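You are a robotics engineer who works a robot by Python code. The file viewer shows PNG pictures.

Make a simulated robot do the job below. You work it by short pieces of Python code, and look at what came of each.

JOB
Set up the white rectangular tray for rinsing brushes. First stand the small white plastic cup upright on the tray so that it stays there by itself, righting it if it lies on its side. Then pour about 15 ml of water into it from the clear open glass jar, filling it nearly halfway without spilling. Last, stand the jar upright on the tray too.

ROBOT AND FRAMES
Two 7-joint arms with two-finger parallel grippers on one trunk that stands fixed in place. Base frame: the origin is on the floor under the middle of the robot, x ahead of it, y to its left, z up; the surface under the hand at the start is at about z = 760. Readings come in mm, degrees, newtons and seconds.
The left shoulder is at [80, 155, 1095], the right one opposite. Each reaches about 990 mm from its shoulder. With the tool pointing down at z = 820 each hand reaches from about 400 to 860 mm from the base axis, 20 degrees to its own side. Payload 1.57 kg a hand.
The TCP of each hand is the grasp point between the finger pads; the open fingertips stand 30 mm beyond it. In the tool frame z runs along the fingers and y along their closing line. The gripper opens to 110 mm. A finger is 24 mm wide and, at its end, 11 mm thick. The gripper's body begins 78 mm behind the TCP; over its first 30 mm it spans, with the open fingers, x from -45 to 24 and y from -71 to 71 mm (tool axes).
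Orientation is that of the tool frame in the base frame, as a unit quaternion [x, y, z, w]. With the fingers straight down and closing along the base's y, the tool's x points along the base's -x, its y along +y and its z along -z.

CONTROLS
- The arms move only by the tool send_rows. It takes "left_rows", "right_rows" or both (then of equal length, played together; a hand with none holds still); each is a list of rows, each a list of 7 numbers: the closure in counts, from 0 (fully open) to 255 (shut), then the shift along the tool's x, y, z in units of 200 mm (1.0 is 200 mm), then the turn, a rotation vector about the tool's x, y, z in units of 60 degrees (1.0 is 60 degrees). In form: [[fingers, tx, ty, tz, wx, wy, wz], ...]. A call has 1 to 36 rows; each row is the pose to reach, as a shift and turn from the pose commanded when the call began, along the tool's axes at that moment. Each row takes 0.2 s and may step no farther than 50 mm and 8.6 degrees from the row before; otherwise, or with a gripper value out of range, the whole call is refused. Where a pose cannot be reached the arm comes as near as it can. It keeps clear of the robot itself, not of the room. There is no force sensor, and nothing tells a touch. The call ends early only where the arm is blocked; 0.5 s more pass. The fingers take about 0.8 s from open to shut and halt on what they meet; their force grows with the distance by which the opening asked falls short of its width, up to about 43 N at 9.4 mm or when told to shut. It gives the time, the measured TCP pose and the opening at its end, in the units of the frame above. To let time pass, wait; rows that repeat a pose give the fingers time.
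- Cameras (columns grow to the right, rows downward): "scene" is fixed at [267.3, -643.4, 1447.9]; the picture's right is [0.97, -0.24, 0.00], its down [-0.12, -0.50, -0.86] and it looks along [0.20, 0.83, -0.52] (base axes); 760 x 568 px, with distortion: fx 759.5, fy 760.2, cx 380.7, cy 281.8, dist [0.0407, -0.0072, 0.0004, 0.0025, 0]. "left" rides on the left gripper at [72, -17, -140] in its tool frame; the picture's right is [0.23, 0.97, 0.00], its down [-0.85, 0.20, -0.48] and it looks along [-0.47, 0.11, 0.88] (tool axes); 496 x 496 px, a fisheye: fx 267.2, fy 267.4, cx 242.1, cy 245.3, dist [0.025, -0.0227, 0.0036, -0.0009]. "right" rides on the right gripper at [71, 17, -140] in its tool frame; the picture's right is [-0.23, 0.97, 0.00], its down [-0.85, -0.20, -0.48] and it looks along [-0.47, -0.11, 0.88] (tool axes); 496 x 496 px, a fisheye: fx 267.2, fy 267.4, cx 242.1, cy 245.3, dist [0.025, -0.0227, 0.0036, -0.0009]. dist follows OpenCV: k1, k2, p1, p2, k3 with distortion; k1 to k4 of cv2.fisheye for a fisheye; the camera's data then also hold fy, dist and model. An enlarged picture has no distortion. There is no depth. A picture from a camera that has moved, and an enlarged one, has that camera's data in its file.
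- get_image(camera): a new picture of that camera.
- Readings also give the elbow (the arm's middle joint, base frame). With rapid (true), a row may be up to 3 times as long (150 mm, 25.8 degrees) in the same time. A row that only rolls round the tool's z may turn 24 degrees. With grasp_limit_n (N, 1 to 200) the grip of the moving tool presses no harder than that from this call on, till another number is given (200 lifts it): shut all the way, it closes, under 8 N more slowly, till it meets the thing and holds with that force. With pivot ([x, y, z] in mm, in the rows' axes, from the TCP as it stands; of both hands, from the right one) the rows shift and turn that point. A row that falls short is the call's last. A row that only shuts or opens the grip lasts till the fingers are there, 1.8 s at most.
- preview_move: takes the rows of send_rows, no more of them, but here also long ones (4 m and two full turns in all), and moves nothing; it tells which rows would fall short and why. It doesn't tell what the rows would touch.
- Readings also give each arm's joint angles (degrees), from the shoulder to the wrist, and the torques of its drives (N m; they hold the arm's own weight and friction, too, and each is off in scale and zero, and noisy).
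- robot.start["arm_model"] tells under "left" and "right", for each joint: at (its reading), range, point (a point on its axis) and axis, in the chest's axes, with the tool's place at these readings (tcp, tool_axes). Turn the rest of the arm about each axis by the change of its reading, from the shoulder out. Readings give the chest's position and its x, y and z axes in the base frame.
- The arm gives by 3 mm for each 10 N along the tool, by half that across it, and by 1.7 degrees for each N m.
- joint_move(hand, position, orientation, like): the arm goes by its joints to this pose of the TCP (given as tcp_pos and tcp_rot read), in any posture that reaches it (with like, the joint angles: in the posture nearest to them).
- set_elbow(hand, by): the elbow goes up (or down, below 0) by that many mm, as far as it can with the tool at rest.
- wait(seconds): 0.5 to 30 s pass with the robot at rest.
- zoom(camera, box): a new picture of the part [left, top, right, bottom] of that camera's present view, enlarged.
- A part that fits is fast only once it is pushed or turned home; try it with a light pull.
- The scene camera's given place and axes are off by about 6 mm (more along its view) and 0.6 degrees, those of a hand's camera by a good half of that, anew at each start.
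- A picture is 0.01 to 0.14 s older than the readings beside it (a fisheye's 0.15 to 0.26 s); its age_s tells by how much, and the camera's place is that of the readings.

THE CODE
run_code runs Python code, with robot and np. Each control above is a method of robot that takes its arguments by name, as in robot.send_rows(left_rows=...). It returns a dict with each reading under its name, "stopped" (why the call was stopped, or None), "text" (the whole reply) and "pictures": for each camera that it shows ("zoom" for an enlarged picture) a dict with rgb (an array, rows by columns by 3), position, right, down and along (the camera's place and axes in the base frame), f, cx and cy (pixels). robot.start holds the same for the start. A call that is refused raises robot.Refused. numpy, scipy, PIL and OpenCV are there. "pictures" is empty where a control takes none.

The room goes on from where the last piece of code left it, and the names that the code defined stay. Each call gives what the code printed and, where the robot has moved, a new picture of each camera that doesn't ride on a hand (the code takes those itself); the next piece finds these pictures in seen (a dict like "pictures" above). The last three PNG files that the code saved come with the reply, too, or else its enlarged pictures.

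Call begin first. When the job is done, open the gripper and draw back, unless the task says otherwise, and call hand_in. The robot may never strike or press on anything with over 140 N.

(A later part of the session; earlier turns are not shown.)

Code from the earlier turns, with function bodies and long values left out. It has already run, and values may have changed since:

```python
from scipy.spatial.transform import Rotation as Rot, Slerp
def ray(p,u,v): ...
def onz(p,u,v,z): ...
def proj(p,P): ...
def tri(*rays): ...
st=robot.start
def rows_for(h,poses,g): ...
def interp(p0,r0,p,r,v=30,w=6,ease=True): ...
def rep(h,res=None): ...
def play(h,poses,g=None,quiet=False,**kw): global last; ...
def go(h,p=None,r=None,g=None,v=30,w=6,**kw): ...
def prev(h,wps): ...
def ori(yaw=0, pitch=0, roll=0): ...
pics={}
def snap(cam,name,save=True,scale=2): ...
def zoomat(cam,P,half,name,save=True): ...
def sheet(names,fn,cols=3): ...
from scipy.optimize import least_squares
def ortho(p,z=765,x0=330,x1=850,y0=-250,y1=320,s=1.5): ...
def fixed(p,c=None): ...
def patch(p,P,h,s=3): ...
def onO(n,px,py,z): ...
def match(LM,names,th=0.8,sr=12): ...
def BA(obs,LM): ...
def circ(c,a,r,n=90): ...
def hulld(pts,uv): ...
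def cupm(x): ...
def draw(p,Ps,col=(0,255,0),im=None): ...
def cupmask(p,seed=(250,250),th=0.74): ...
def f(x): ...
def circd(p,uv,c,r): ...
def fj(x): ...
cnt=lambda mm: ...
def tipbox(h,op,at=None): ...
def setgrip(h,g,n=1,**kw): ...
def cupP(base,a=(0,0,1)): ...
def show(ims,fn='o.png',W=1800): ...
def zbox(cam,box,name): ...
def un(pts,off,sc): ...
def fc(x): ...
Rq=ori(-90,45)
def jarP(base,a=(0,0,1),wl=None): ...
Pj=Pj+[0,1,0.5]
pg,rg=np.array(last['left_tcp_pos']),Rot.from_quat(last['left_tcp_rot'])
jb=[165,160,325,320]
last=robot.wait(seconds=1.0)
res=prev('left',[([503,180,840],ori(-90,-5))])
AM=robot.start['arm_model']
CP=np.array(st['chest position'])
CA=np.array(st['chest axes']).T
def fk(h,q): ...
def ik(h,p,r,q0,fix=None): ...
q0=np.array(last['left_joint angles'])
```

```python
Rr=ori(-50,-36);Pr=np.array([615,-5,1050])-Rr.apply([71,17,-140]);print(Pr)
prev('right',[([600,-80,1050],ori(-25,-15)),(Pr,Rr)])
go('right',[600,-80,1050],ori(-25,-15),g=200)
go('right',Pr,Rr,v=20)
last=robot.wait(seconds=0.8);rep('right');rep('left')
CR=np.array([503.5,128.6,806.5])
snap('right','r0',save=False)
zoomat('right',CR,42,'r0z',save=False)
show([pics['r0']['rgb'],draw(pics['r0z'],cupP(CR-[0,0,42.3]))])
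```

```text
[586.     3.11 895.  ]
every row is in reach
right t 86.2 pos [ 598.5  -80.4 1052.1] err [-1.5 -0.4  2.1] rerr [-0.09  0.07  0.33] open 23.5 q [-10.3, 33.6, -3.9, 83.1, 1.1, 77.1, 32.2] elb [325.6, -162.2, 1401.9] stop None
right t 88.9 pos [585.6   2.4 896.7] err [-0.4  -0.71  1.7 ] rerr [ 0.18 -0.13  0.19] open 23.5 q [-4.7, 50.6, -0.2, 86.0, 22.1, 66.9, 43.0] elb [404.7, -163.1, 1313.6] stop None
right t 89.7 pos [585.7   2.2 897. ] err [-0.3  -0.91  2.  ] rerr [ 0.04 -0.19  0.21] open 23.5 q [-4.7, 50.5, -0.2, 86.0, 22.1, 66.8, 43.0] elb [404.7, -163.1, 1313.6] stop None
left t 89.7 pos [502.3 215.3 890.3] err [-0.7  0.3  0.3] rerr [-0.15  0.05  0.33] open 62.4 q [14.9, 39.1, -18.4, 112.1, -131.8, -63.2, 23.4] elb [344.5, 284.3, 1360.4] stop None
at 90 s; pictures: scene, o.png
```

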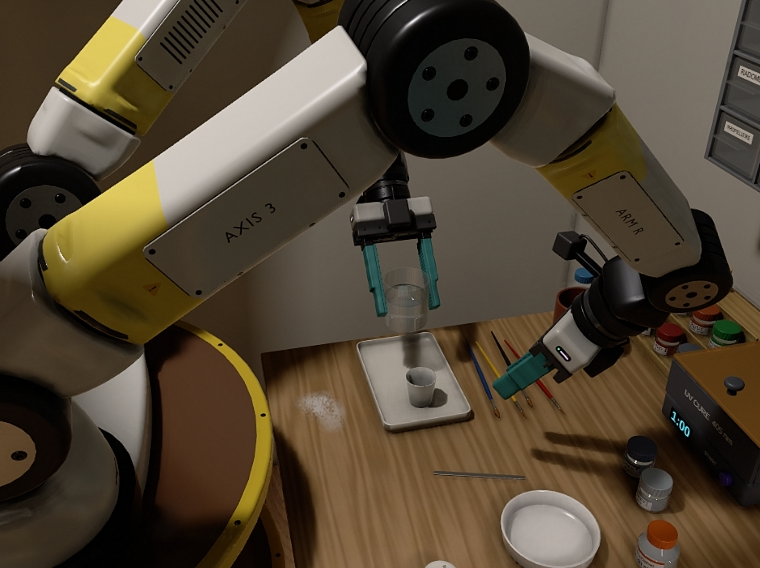

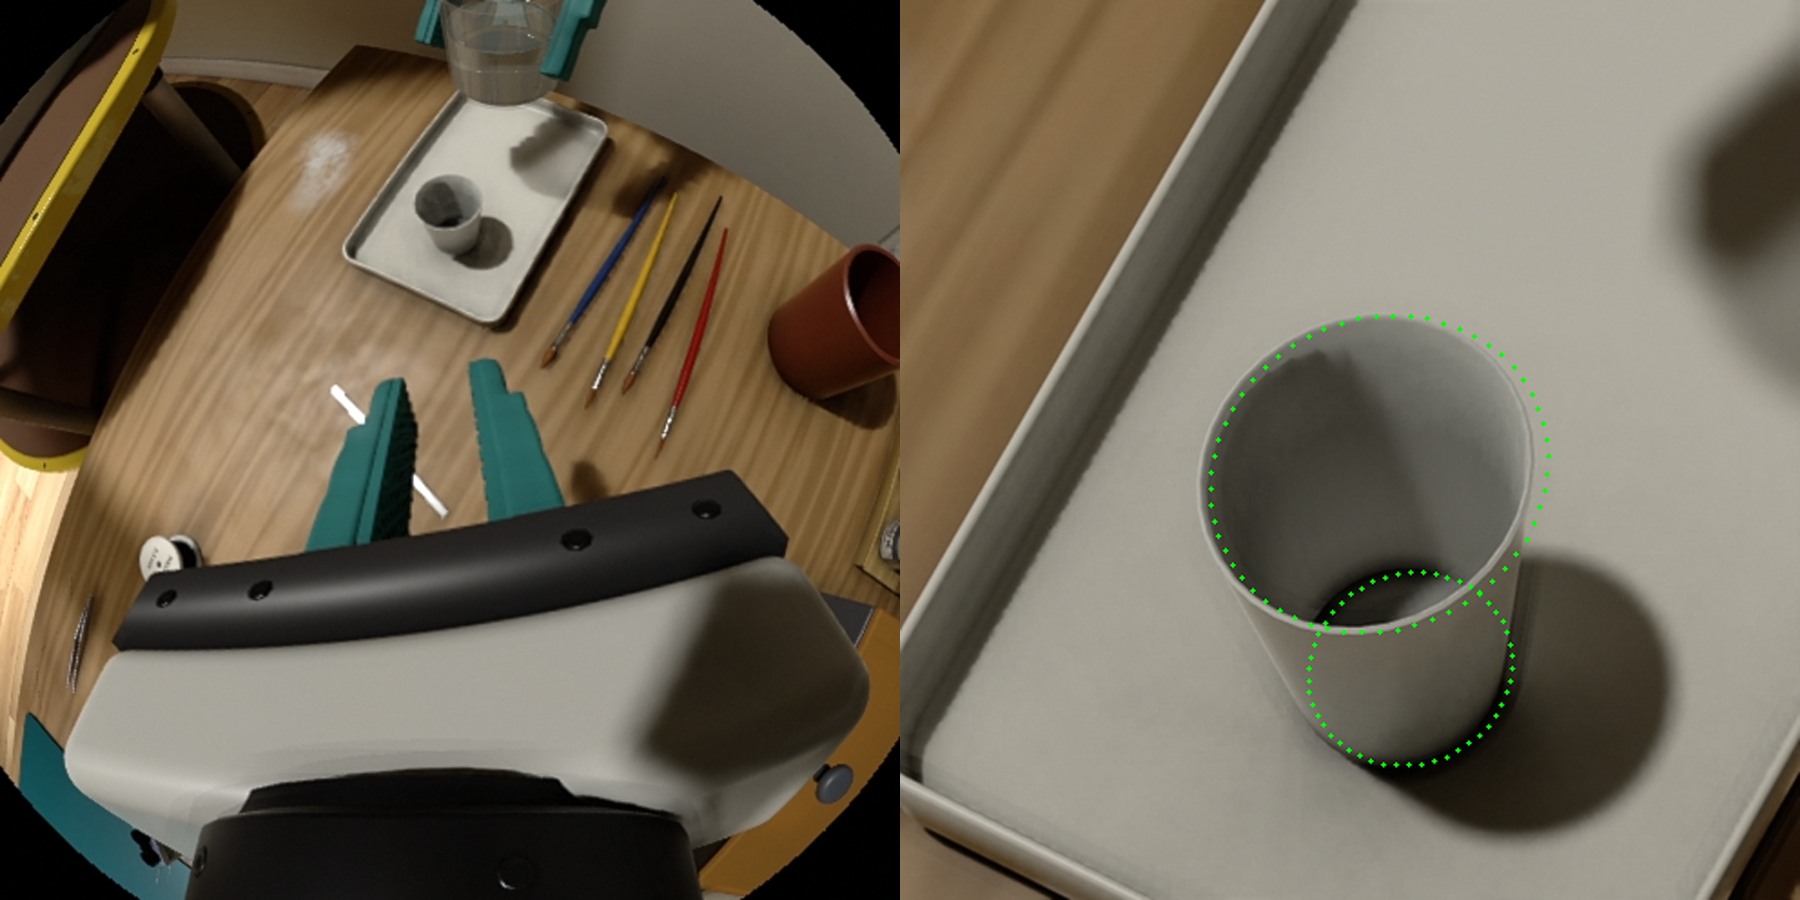

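```python
jb=[160,145,330,315]
last=robot.wait(seconds=1.0)
zbox('left',jb,'lev0');pics['lev0']['tcp']=(np.array(last['left_tcp_pos']),Rot.from_quat(last['left_tcp_rot']))
jar_t=rg.inv().apply(np.array([738.9,31.0,761.0])-pg);jax_t=rg.inv().apply([0,0,1]);jf_t=rg.inv().apply([np.cos(np.radians(3)),np.sin(np.radians(3)),0])
lip_t=jar_t+70*jax_t+32*jf_t;print(jar_t,jax_t,lip_t)
LIP=np.array([502.8,136.8,828.5])
def pourpose(tau,lip=LIP):
    r=ori(-90,45-tau);return np.array(lip)-r.apply(lip_t),r
def meas(h='left'): return np.array(last[h+'_tcp_pos']),Rot.from_quat(last[h+'_tcp_rot'])
def jarnow():
    p,r=meas();a=r.apply(jax_t);return p+r.apply(jar_t),a,p+r.apply(lip_t),np.degrees(np.arccos(a[2]))
go('left',*pourpose(30,LIP+[0,12,22]),v=6,w=2)
last=robot.wait(seconds=1.0);rep('left');print(jarnow())
sb2=[365,300,475,420];rb=[200,50,300,150]
zbox('scene',sb2,'p0s');zbox('right',rb,'p0r');zbox('left',jb,'p0l')
b,a,l,t=jarnow();P=np.vstack([jarP(b,a),cupP(CR-[0,0,42.3])])
show([draw(pics[n],P) for n in('p0s','p0r')]);show([pics['lev0']['rgb'],pics['p0l']['rgb']],'o2.png')
```

```text
[30.08 -0.51 38.64] [-0.71  0.   -0.71] [-42.01  -0.28  11.68]
left t 94.8 pos [502.  193.1 851.6] err [-1.08  0.7   0.69] rerr [ 0.06 -0.29  0.28] open 62.4 q [-8.2, 35.8, -26.5, 122.0, -139.2, -33.0, 40.1] elb [336.3, 179.9, 1393.1] stop None
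left t 95.9 pos [502.1 193.  851.5] err [-0.98  0.6   0.59] rerr [ 0.06 -0.29  0.28] open 62.4 q [-8.2, 35.9, -26.5, 122.0, -139.2, -33.0, 40.0] elb [338.8, 183.1, 1391.1] stop None
(array([501.73, 212.1 , 806.41]), array([ 0.  , -0.5 ,  0.87]), array([502.04, 149.4 , 851.05]), np.float64(29.98418053970803))
at 96 s; pictures: scene, o.png, o2.png
```

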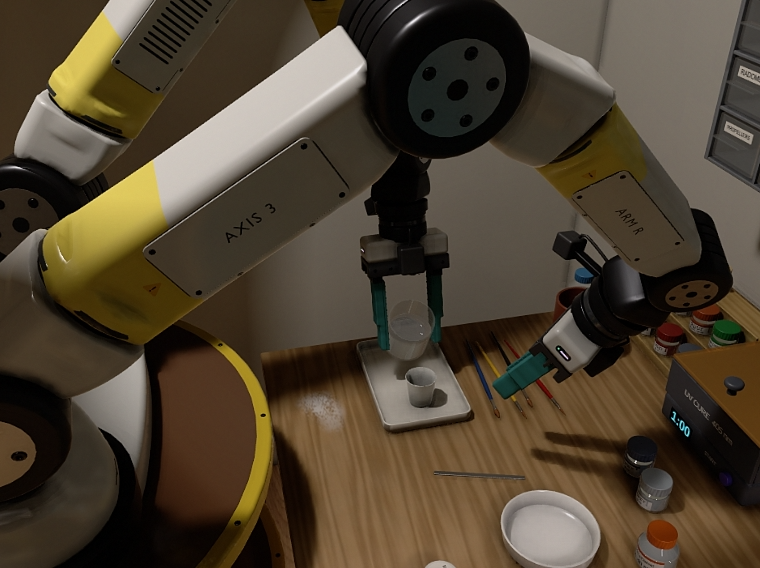

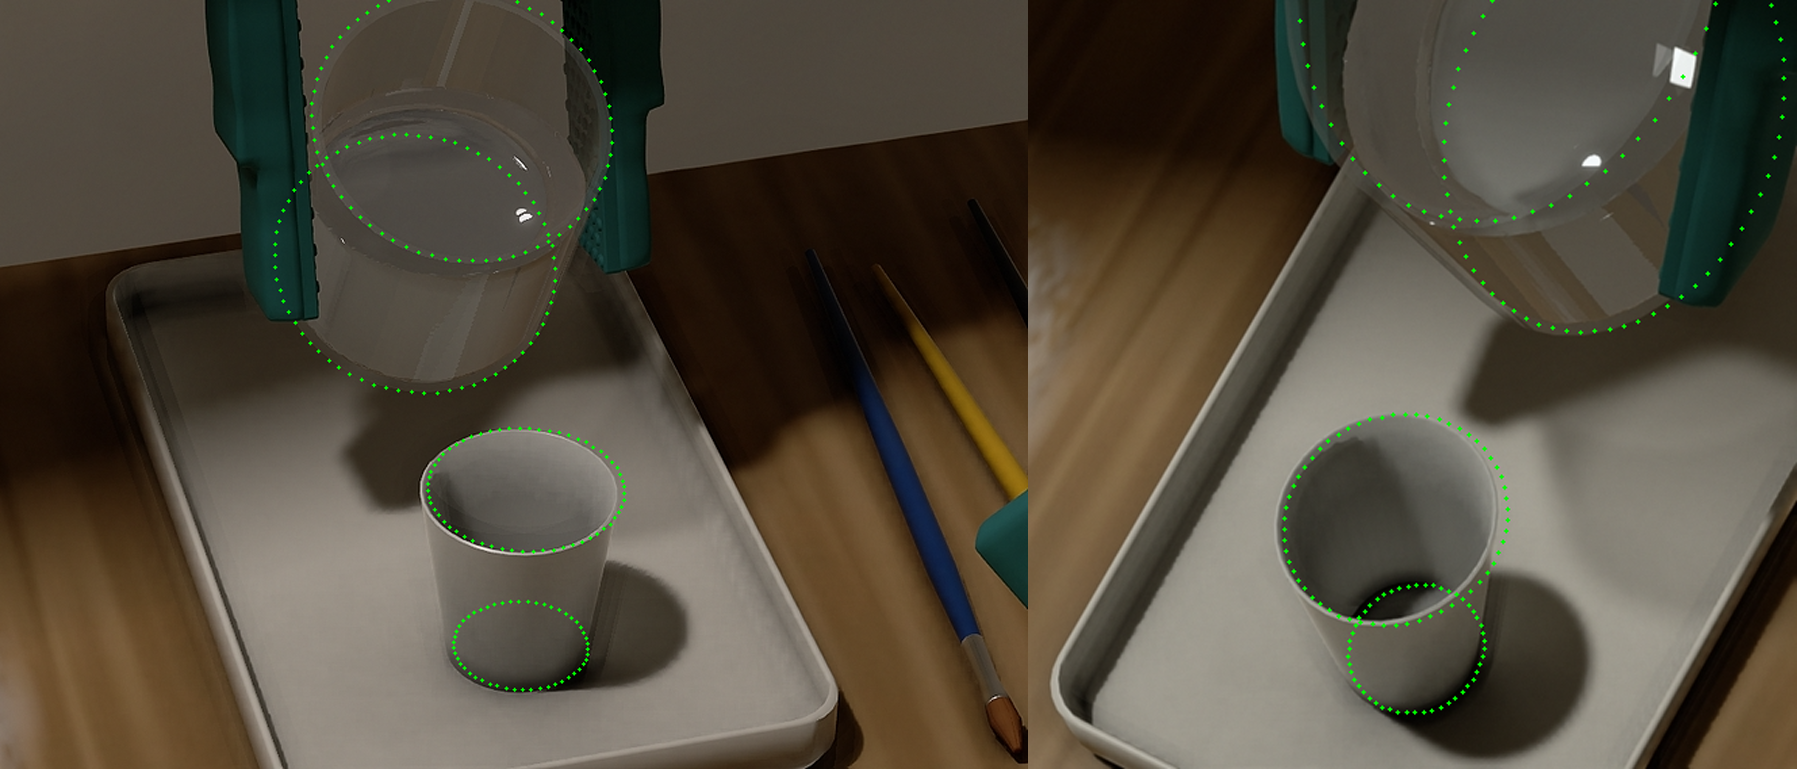

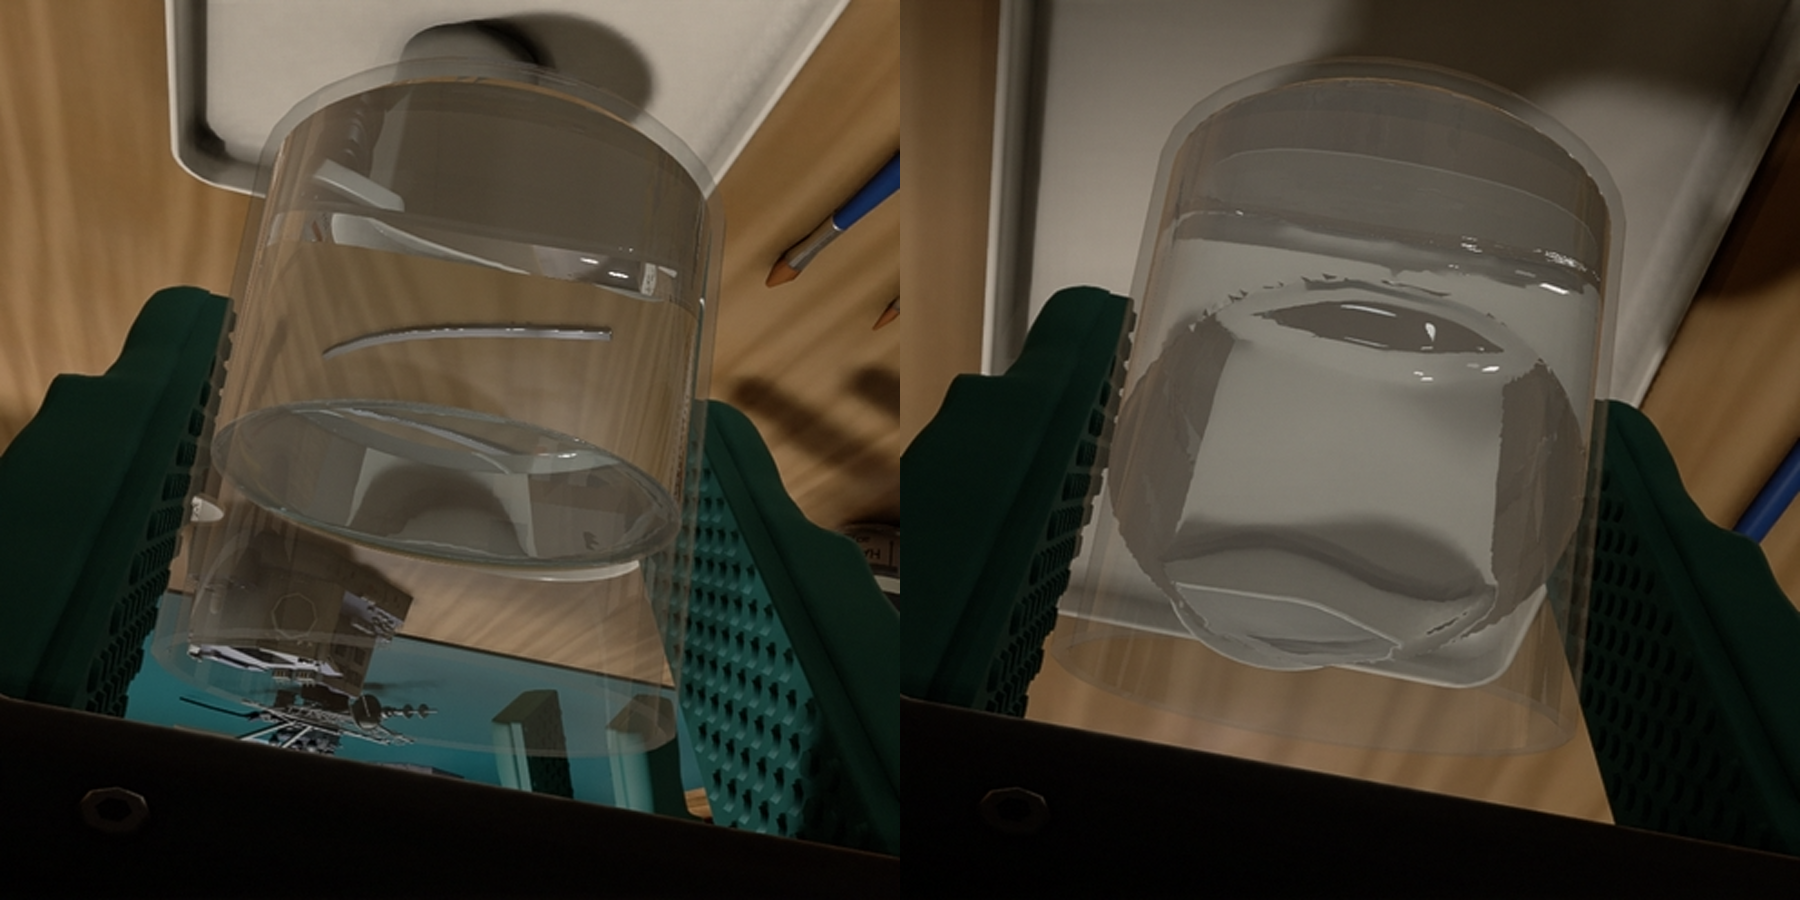

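```python
LIP=np.array([503.3,136.5,828.5])
sb2=[380,335,460,415];rb=[208,62,292,146]
def look(n,ov=False):
    zbox('scene',sb2,n+'s');zbox('right',rb,n+'r')
    b,a,l,t=jarnow();print('lip',l,'tilt %.2f'%t,'t',last['t'])
    P=np.vstack([jarP(b,a),cupP(CR-[0,0,42.3])])
    show([(draw(pics[k],P) if ov else np.clip(pics[k]['rgb']*1.3,0,255).astype(np.uint8)) for k in(n+'s',n+'r')])
go('left',*pourpose(35,LIP+[0,2,6]),v=4,w=1)
go('left',*pourpose(37,LIP+[0,0,1]),v=2,w=0.5)
last=robot.wait(seconds=1.5);rep('left')
look('p1');zbox('left',jb,'p1l');show([pics['p1l']['rgb']],'o2.png',900)
```

```text
left t 97.5 pos [501.4 181.9 838.7] err [-2.18 -0.   -0.01] rerr [-0.07 -0.15  0.18] open 62.4 q [-13.5, 37.8, -28.3, 122.8, -139.9, -28.4, 44.1] elb [341.4, 155.7, 1387.8] stop None
left t 98.8 pos [502.2 179.8 835.5] err [-1.38  0.07  0.28] rerr [-0.11  0.01  0.16] open 62.4 q [-16.0, 38.6, -29.6, 123.1, -140.6, -27.2, 46.1] elb [347.1, 144.6, 1385.1] stop None
left t 100.4 pos [502.3 179.8 835.5] err [-1.28  0.07  0.28] rerr [-0.03 -0.07  0.17] open 62.4 q [-16.0, 38.6, -29.6, 123.1, -140.6, -27.2, 46.1] elb [347.1, 144.6, 1385.1] stop None
lip [502.16 136.57 829.81] tilt 36.90 t 100.4
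at 100 s; pictures: scene, o.png, o2.png
```

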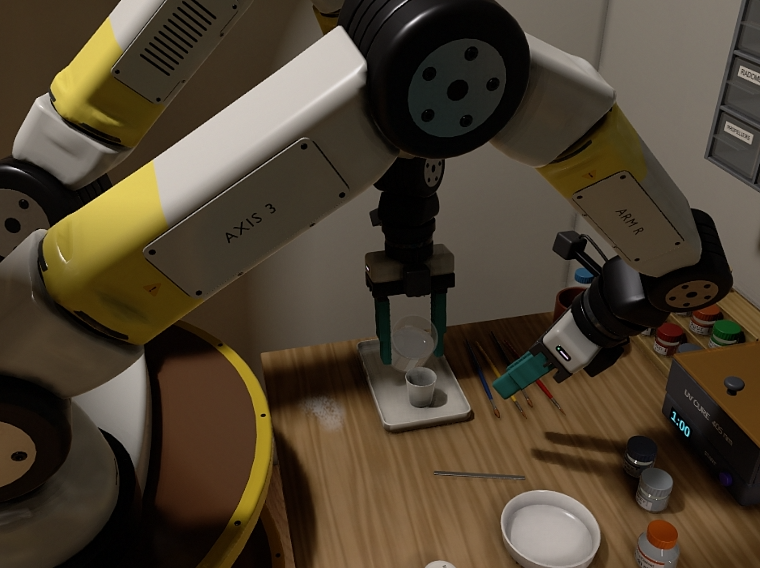

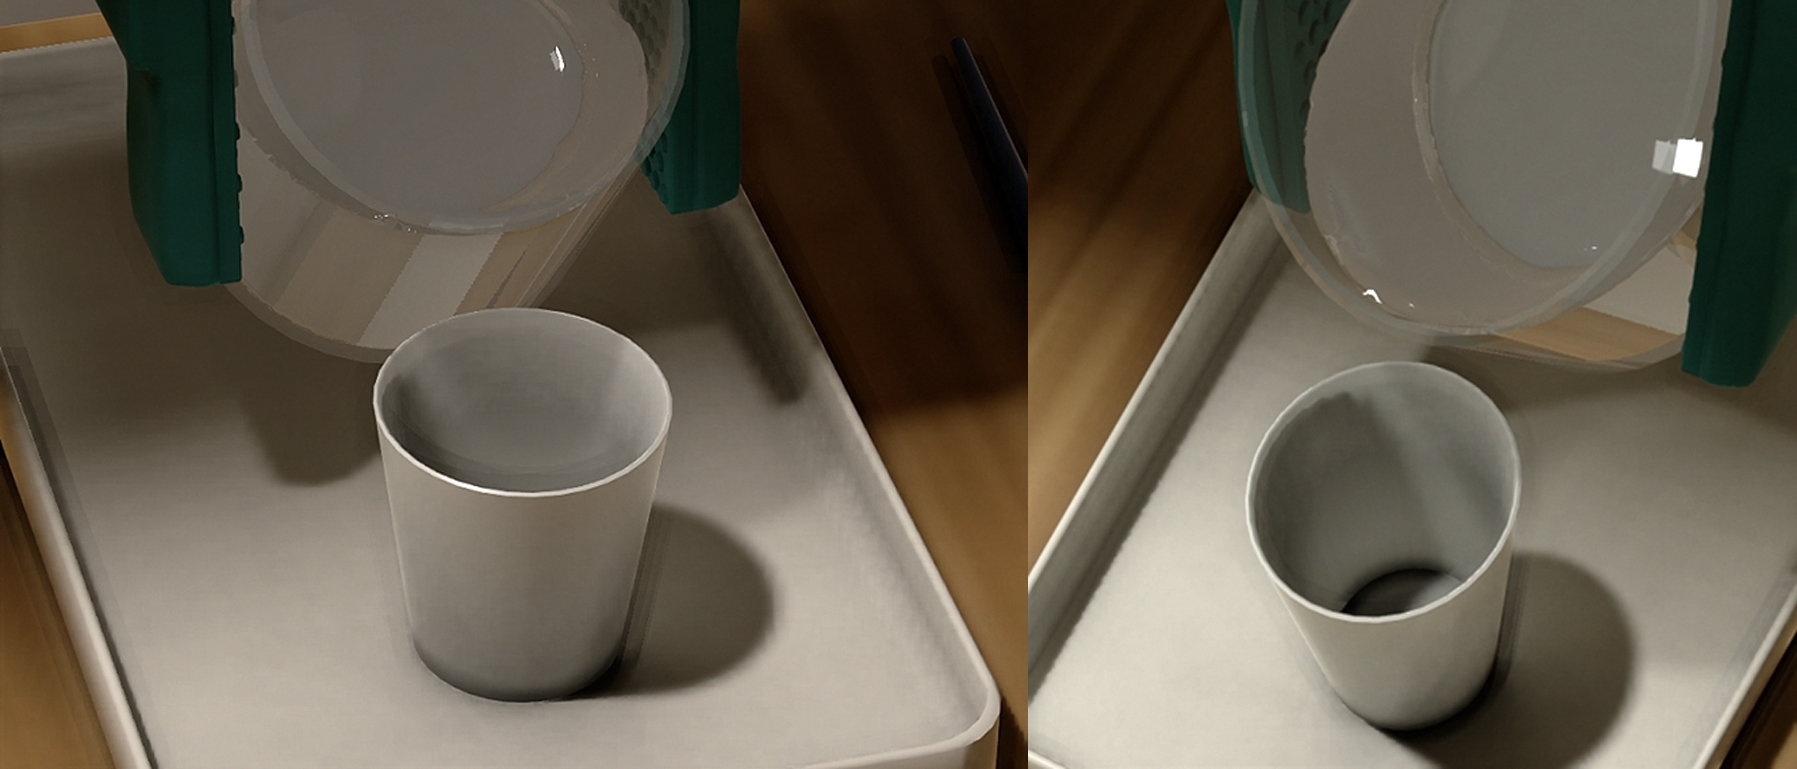

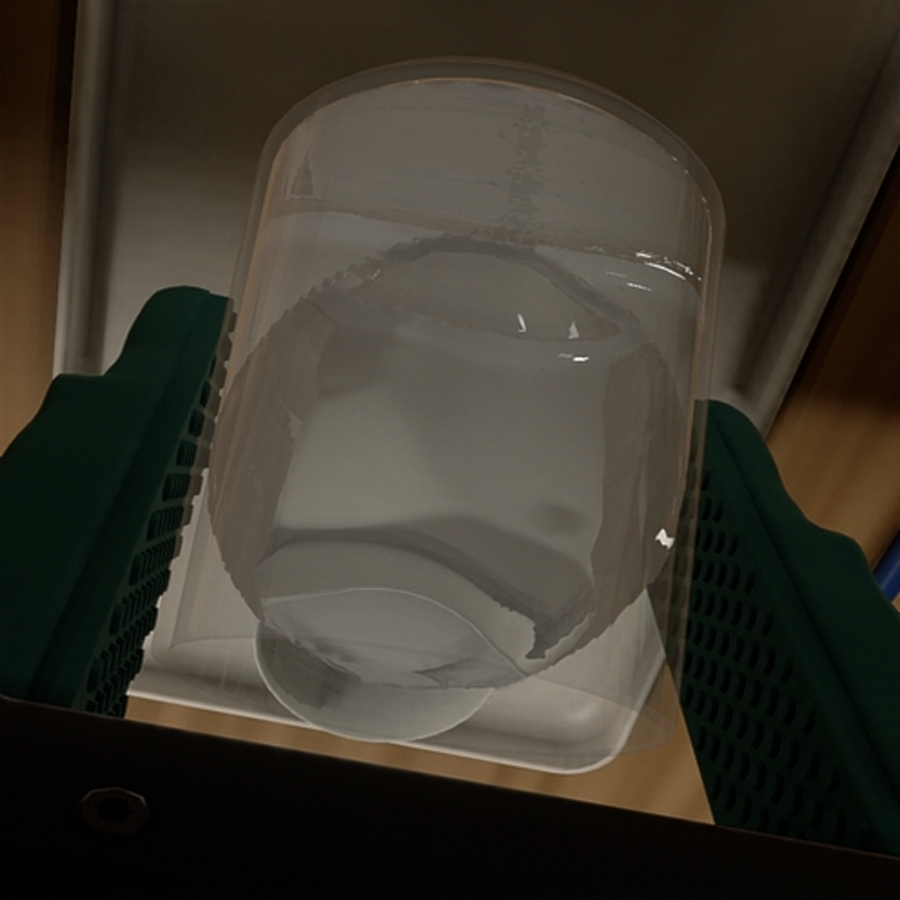

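```python
def tilt(tau,w=0.4,lip=None):
    go('left',*pourpose(tau,LIP if lip is None else lip),v=2,w=w,quiet=True)
tilt(40);last=robot.wait(seconds=1.0);look('p2')
tilt(41.5);look('p3')
last=robot.wait(seconds=2.0);rep('left');look('p4')
show([np.clip(pics[k]['rgb']*1.3,0,255).astype(np.uint8) for k in('p2r','p3r','p3s')],'o2.png')
```

```text
lip [502.31 135.53 828.95] tilt 39.90 t 103.6
lip [501.82 135.98 828.26] tilt 40.96 t 104.6
left t 107.3 pos [502.  178.8 836.9] err [-1.58 -0.35 -0.69] rerr [-0.47 -0.07  0.25] open 62.4 q [-21.7, 39.4, -33.6, 123.6, -142.6, -25.8, 50.6] elb [341.8, 119.4, 1388.3] stop None
lip [501.92 136.08 828.16] tilt 40.96 t 107.3
at 107 s; pictures: scene, o.png, o2.png
```

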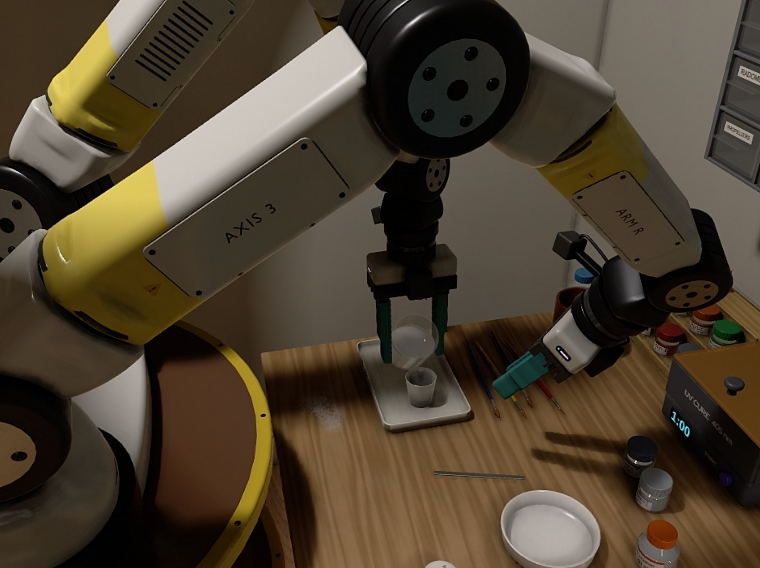

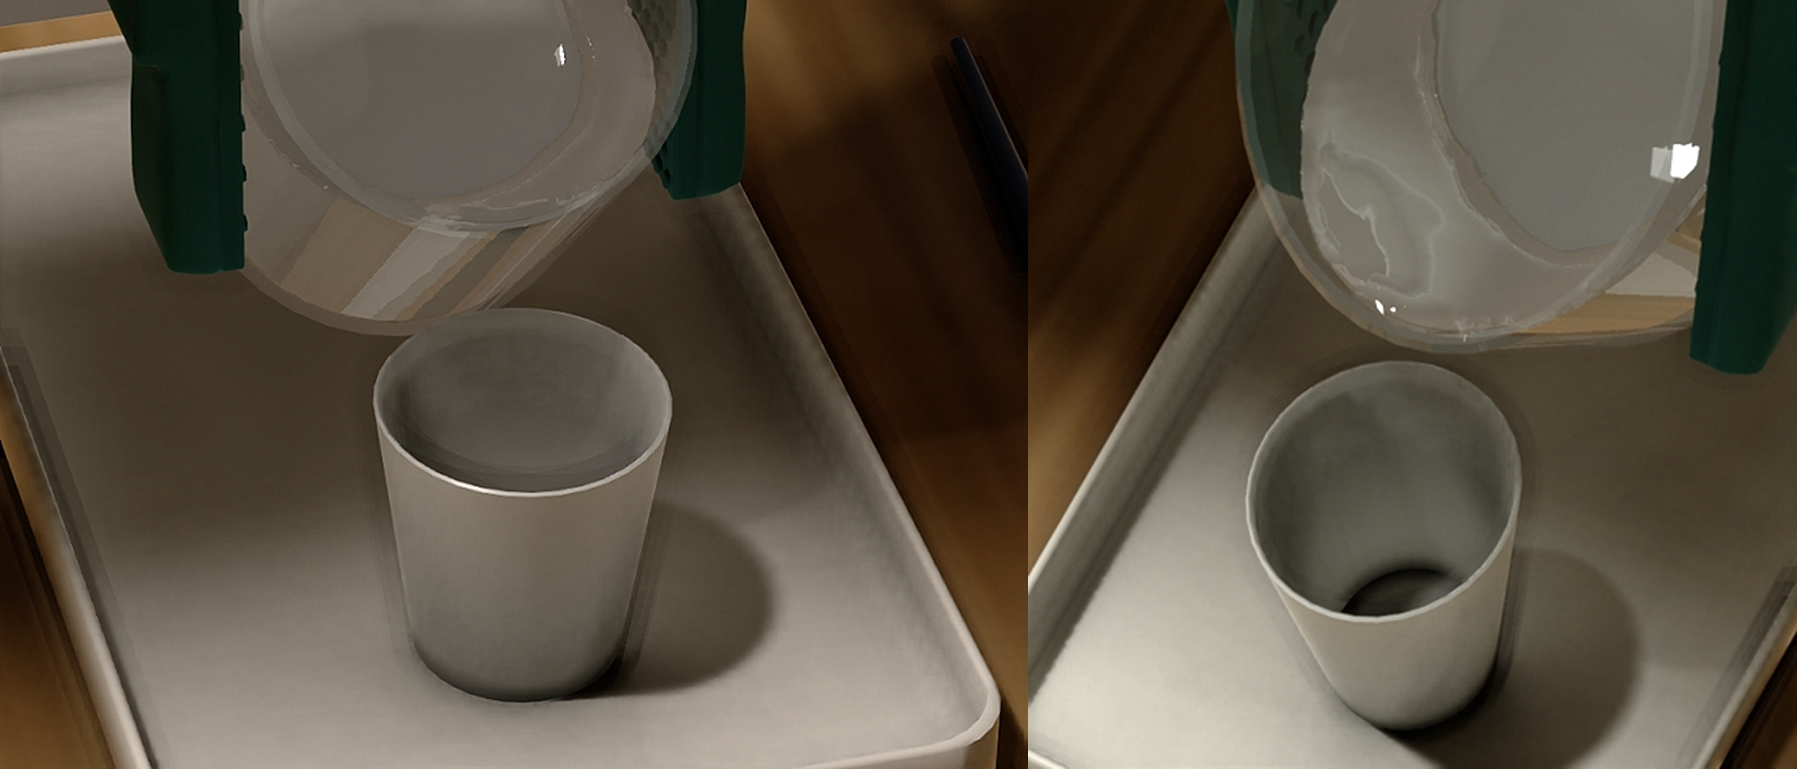

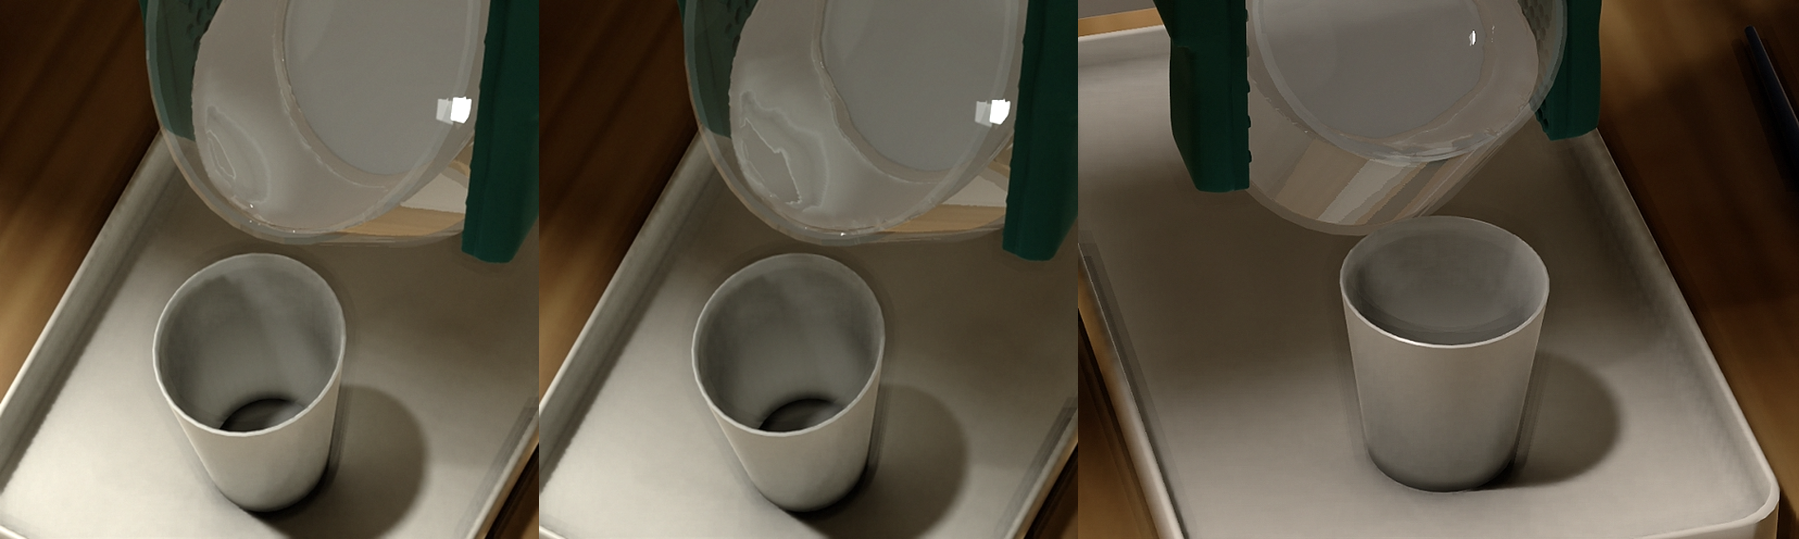

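```python
def step(tau,n,wait=2.0):
    global last
    tilt(tau);look(n+'a')
    last=robot.wait(seconds=0.5);zbox('right',rb,n+'mr')
    last=robot.wait(seconds=wait);rep('left');look(n+'b')
    show([np.clip(pics[k]['rgb']*1.3,0,255).astype(np.uint8) for k in(n+'as',n+'ar',n+'mr')],'o2.png')
step(43.2,'p5')
```

```text
lip [503.16 135.56 829.47] tilt 43.23 t 108.6
left t 111.6 pos [503.3 178.  839.8] err [-0.28 -0.86  0.95] rerr [ 0.1  -0.08  0.16] open 62.4 q [-25.4, 40.5, -36.8, 123.6, -142.5, -26.2, 51.7] elb [339.1, 100.3, 1385.8] stop None
lip [503.16 135.66 829.37] tilt 43.23 t 111.6
at 112 s; pictures: scene, o.png, o2.png
```

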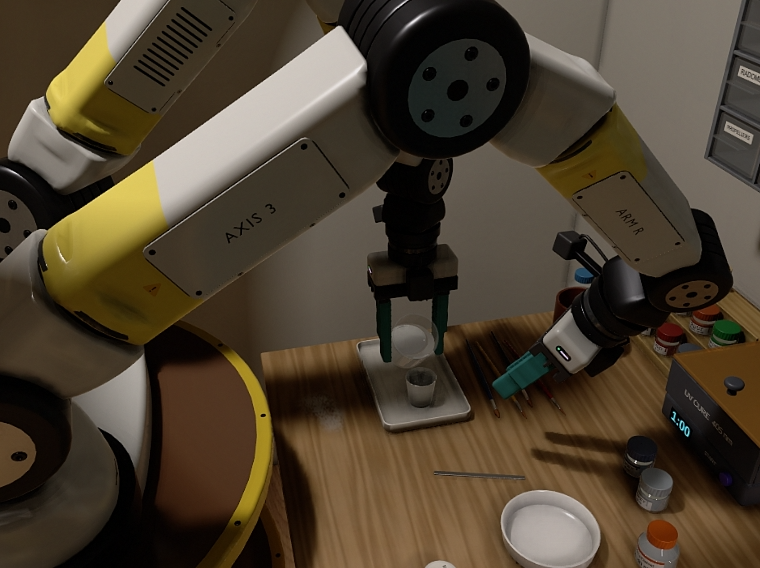

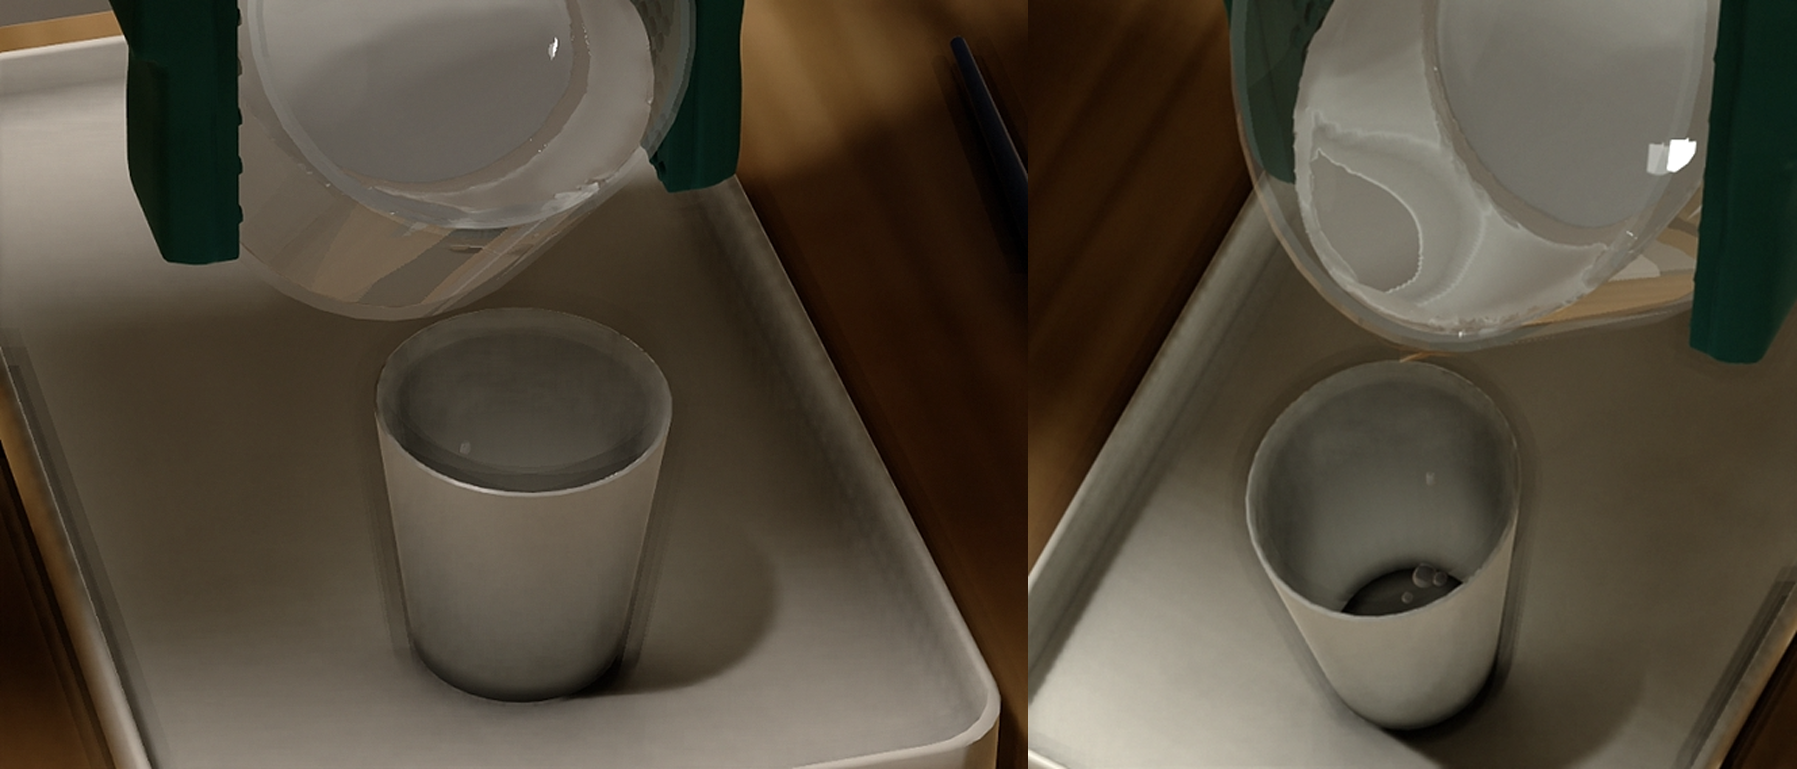

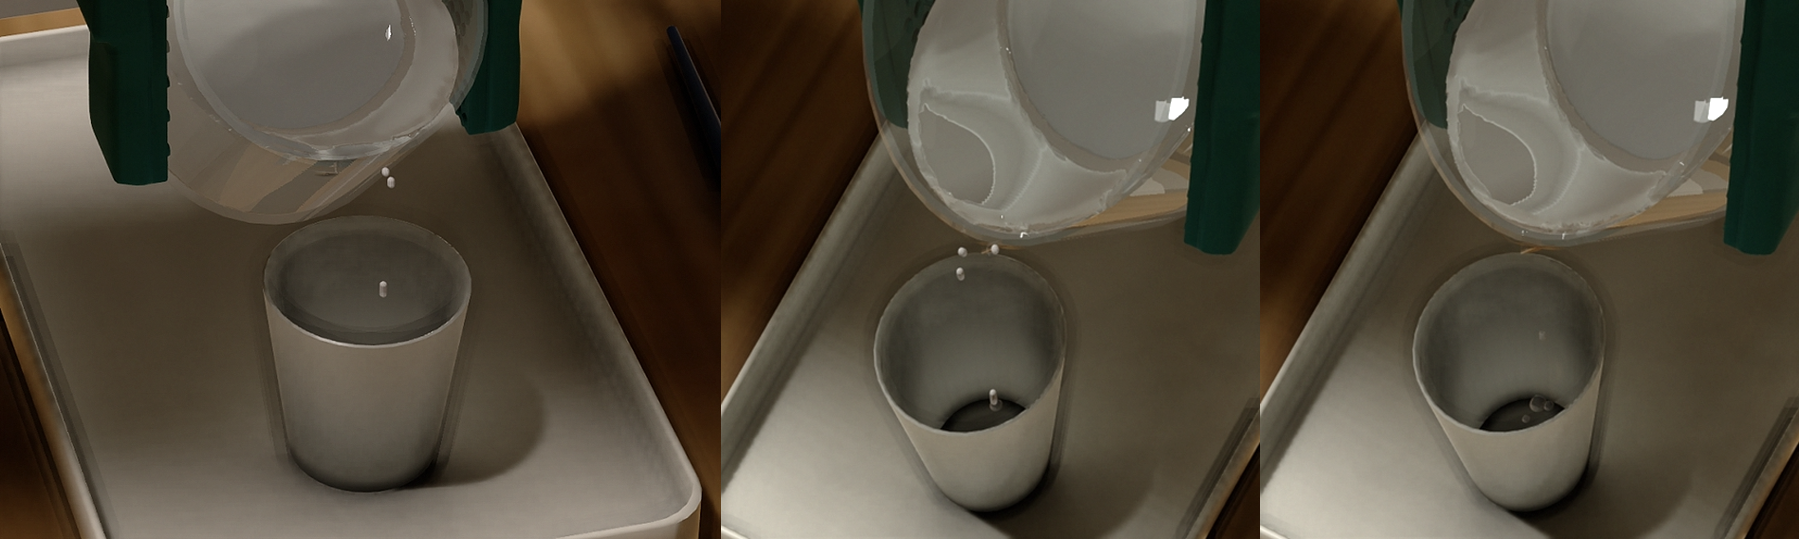

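```python
LIP=np.array([503.0,136.0,827.5])
step(44.7,'p6')
```

```text
lip [501.02 135.89 827.98] tilt 44.44 t 112.7
left t 115.7 pos [501.6 178.3 839.4] err [-1.68  0.23  0.44] rerr [-0.19 -0.16 -0.16] open 62.4 q [-27.0, 40.9, -37.7, 123.9, -143.0, -25.4, 52.5] elb [339.5, 94.5, 1383.5] stop None
lip [501.24 136.19 828.08] tilt 44.44 t 115.7
at 116 s; pictures: scene, o.png, o2.png
```

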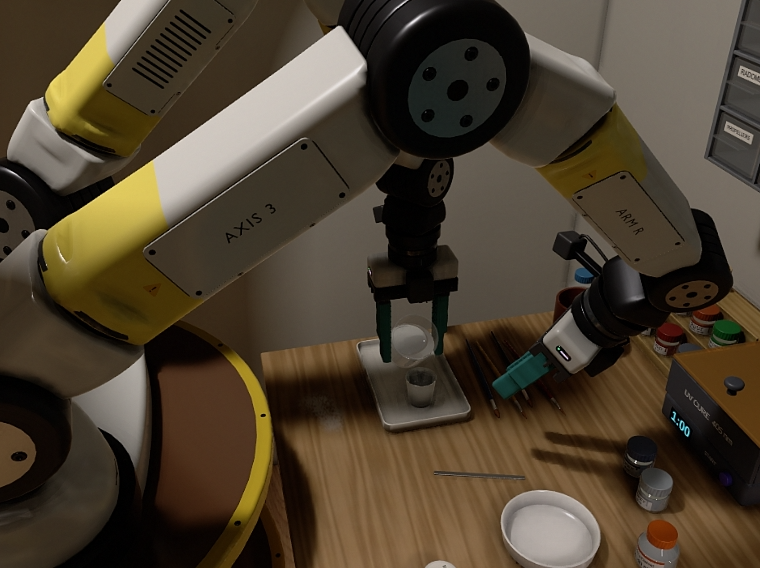

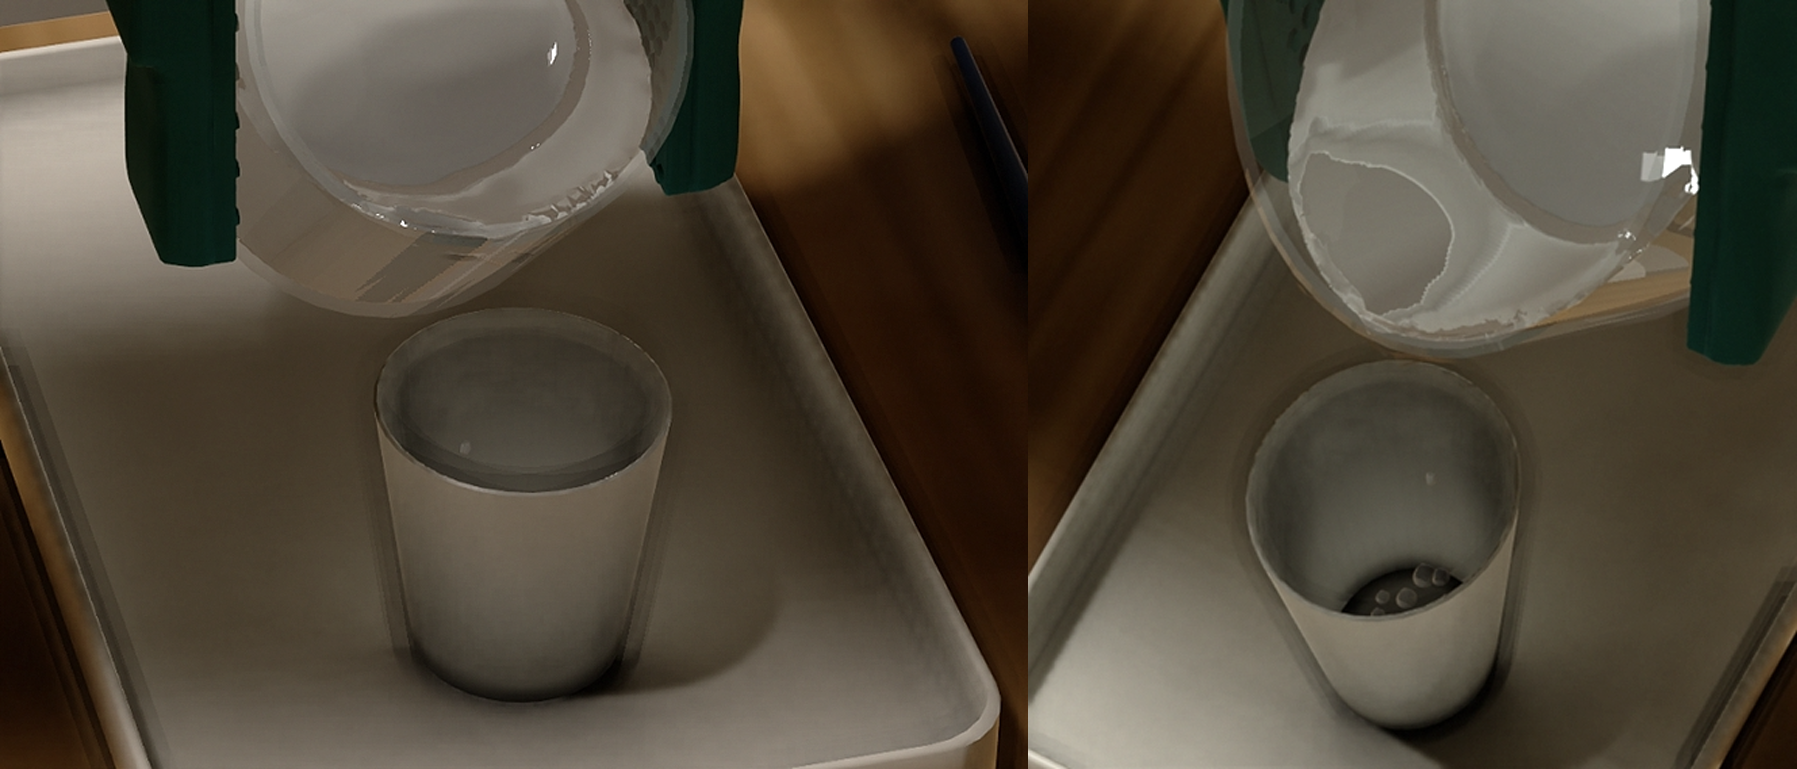

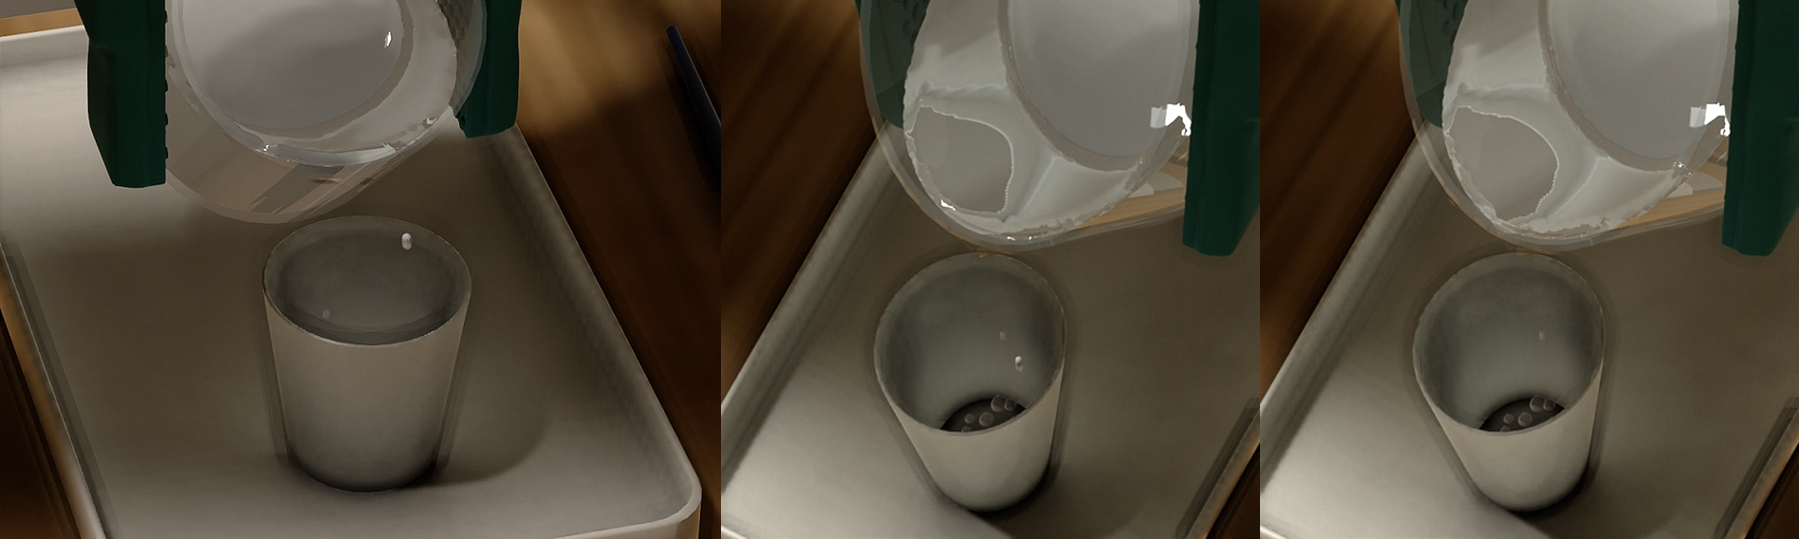

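```python
step(45.8,'p7',1.5)
```

```text
lip [500.95 135.62 829.15] tilt 45.58 t 116.5
left t 119.9 pos [501.3 177.5 841.3] err [-1.98 -0.34  1.54] rerr [-0.15  0.16  0.08] open 62.4 q [-29.0, 41.5, -39.3, 123.7, -143.7, -25.9, 54.3] elb [339.4, 87.0, 1384.8] stop None
lip [501.05 135.62 829.15] tilt 45.58 t 119.9
at 120 s; pictures: scene, o.png, o2.png
```

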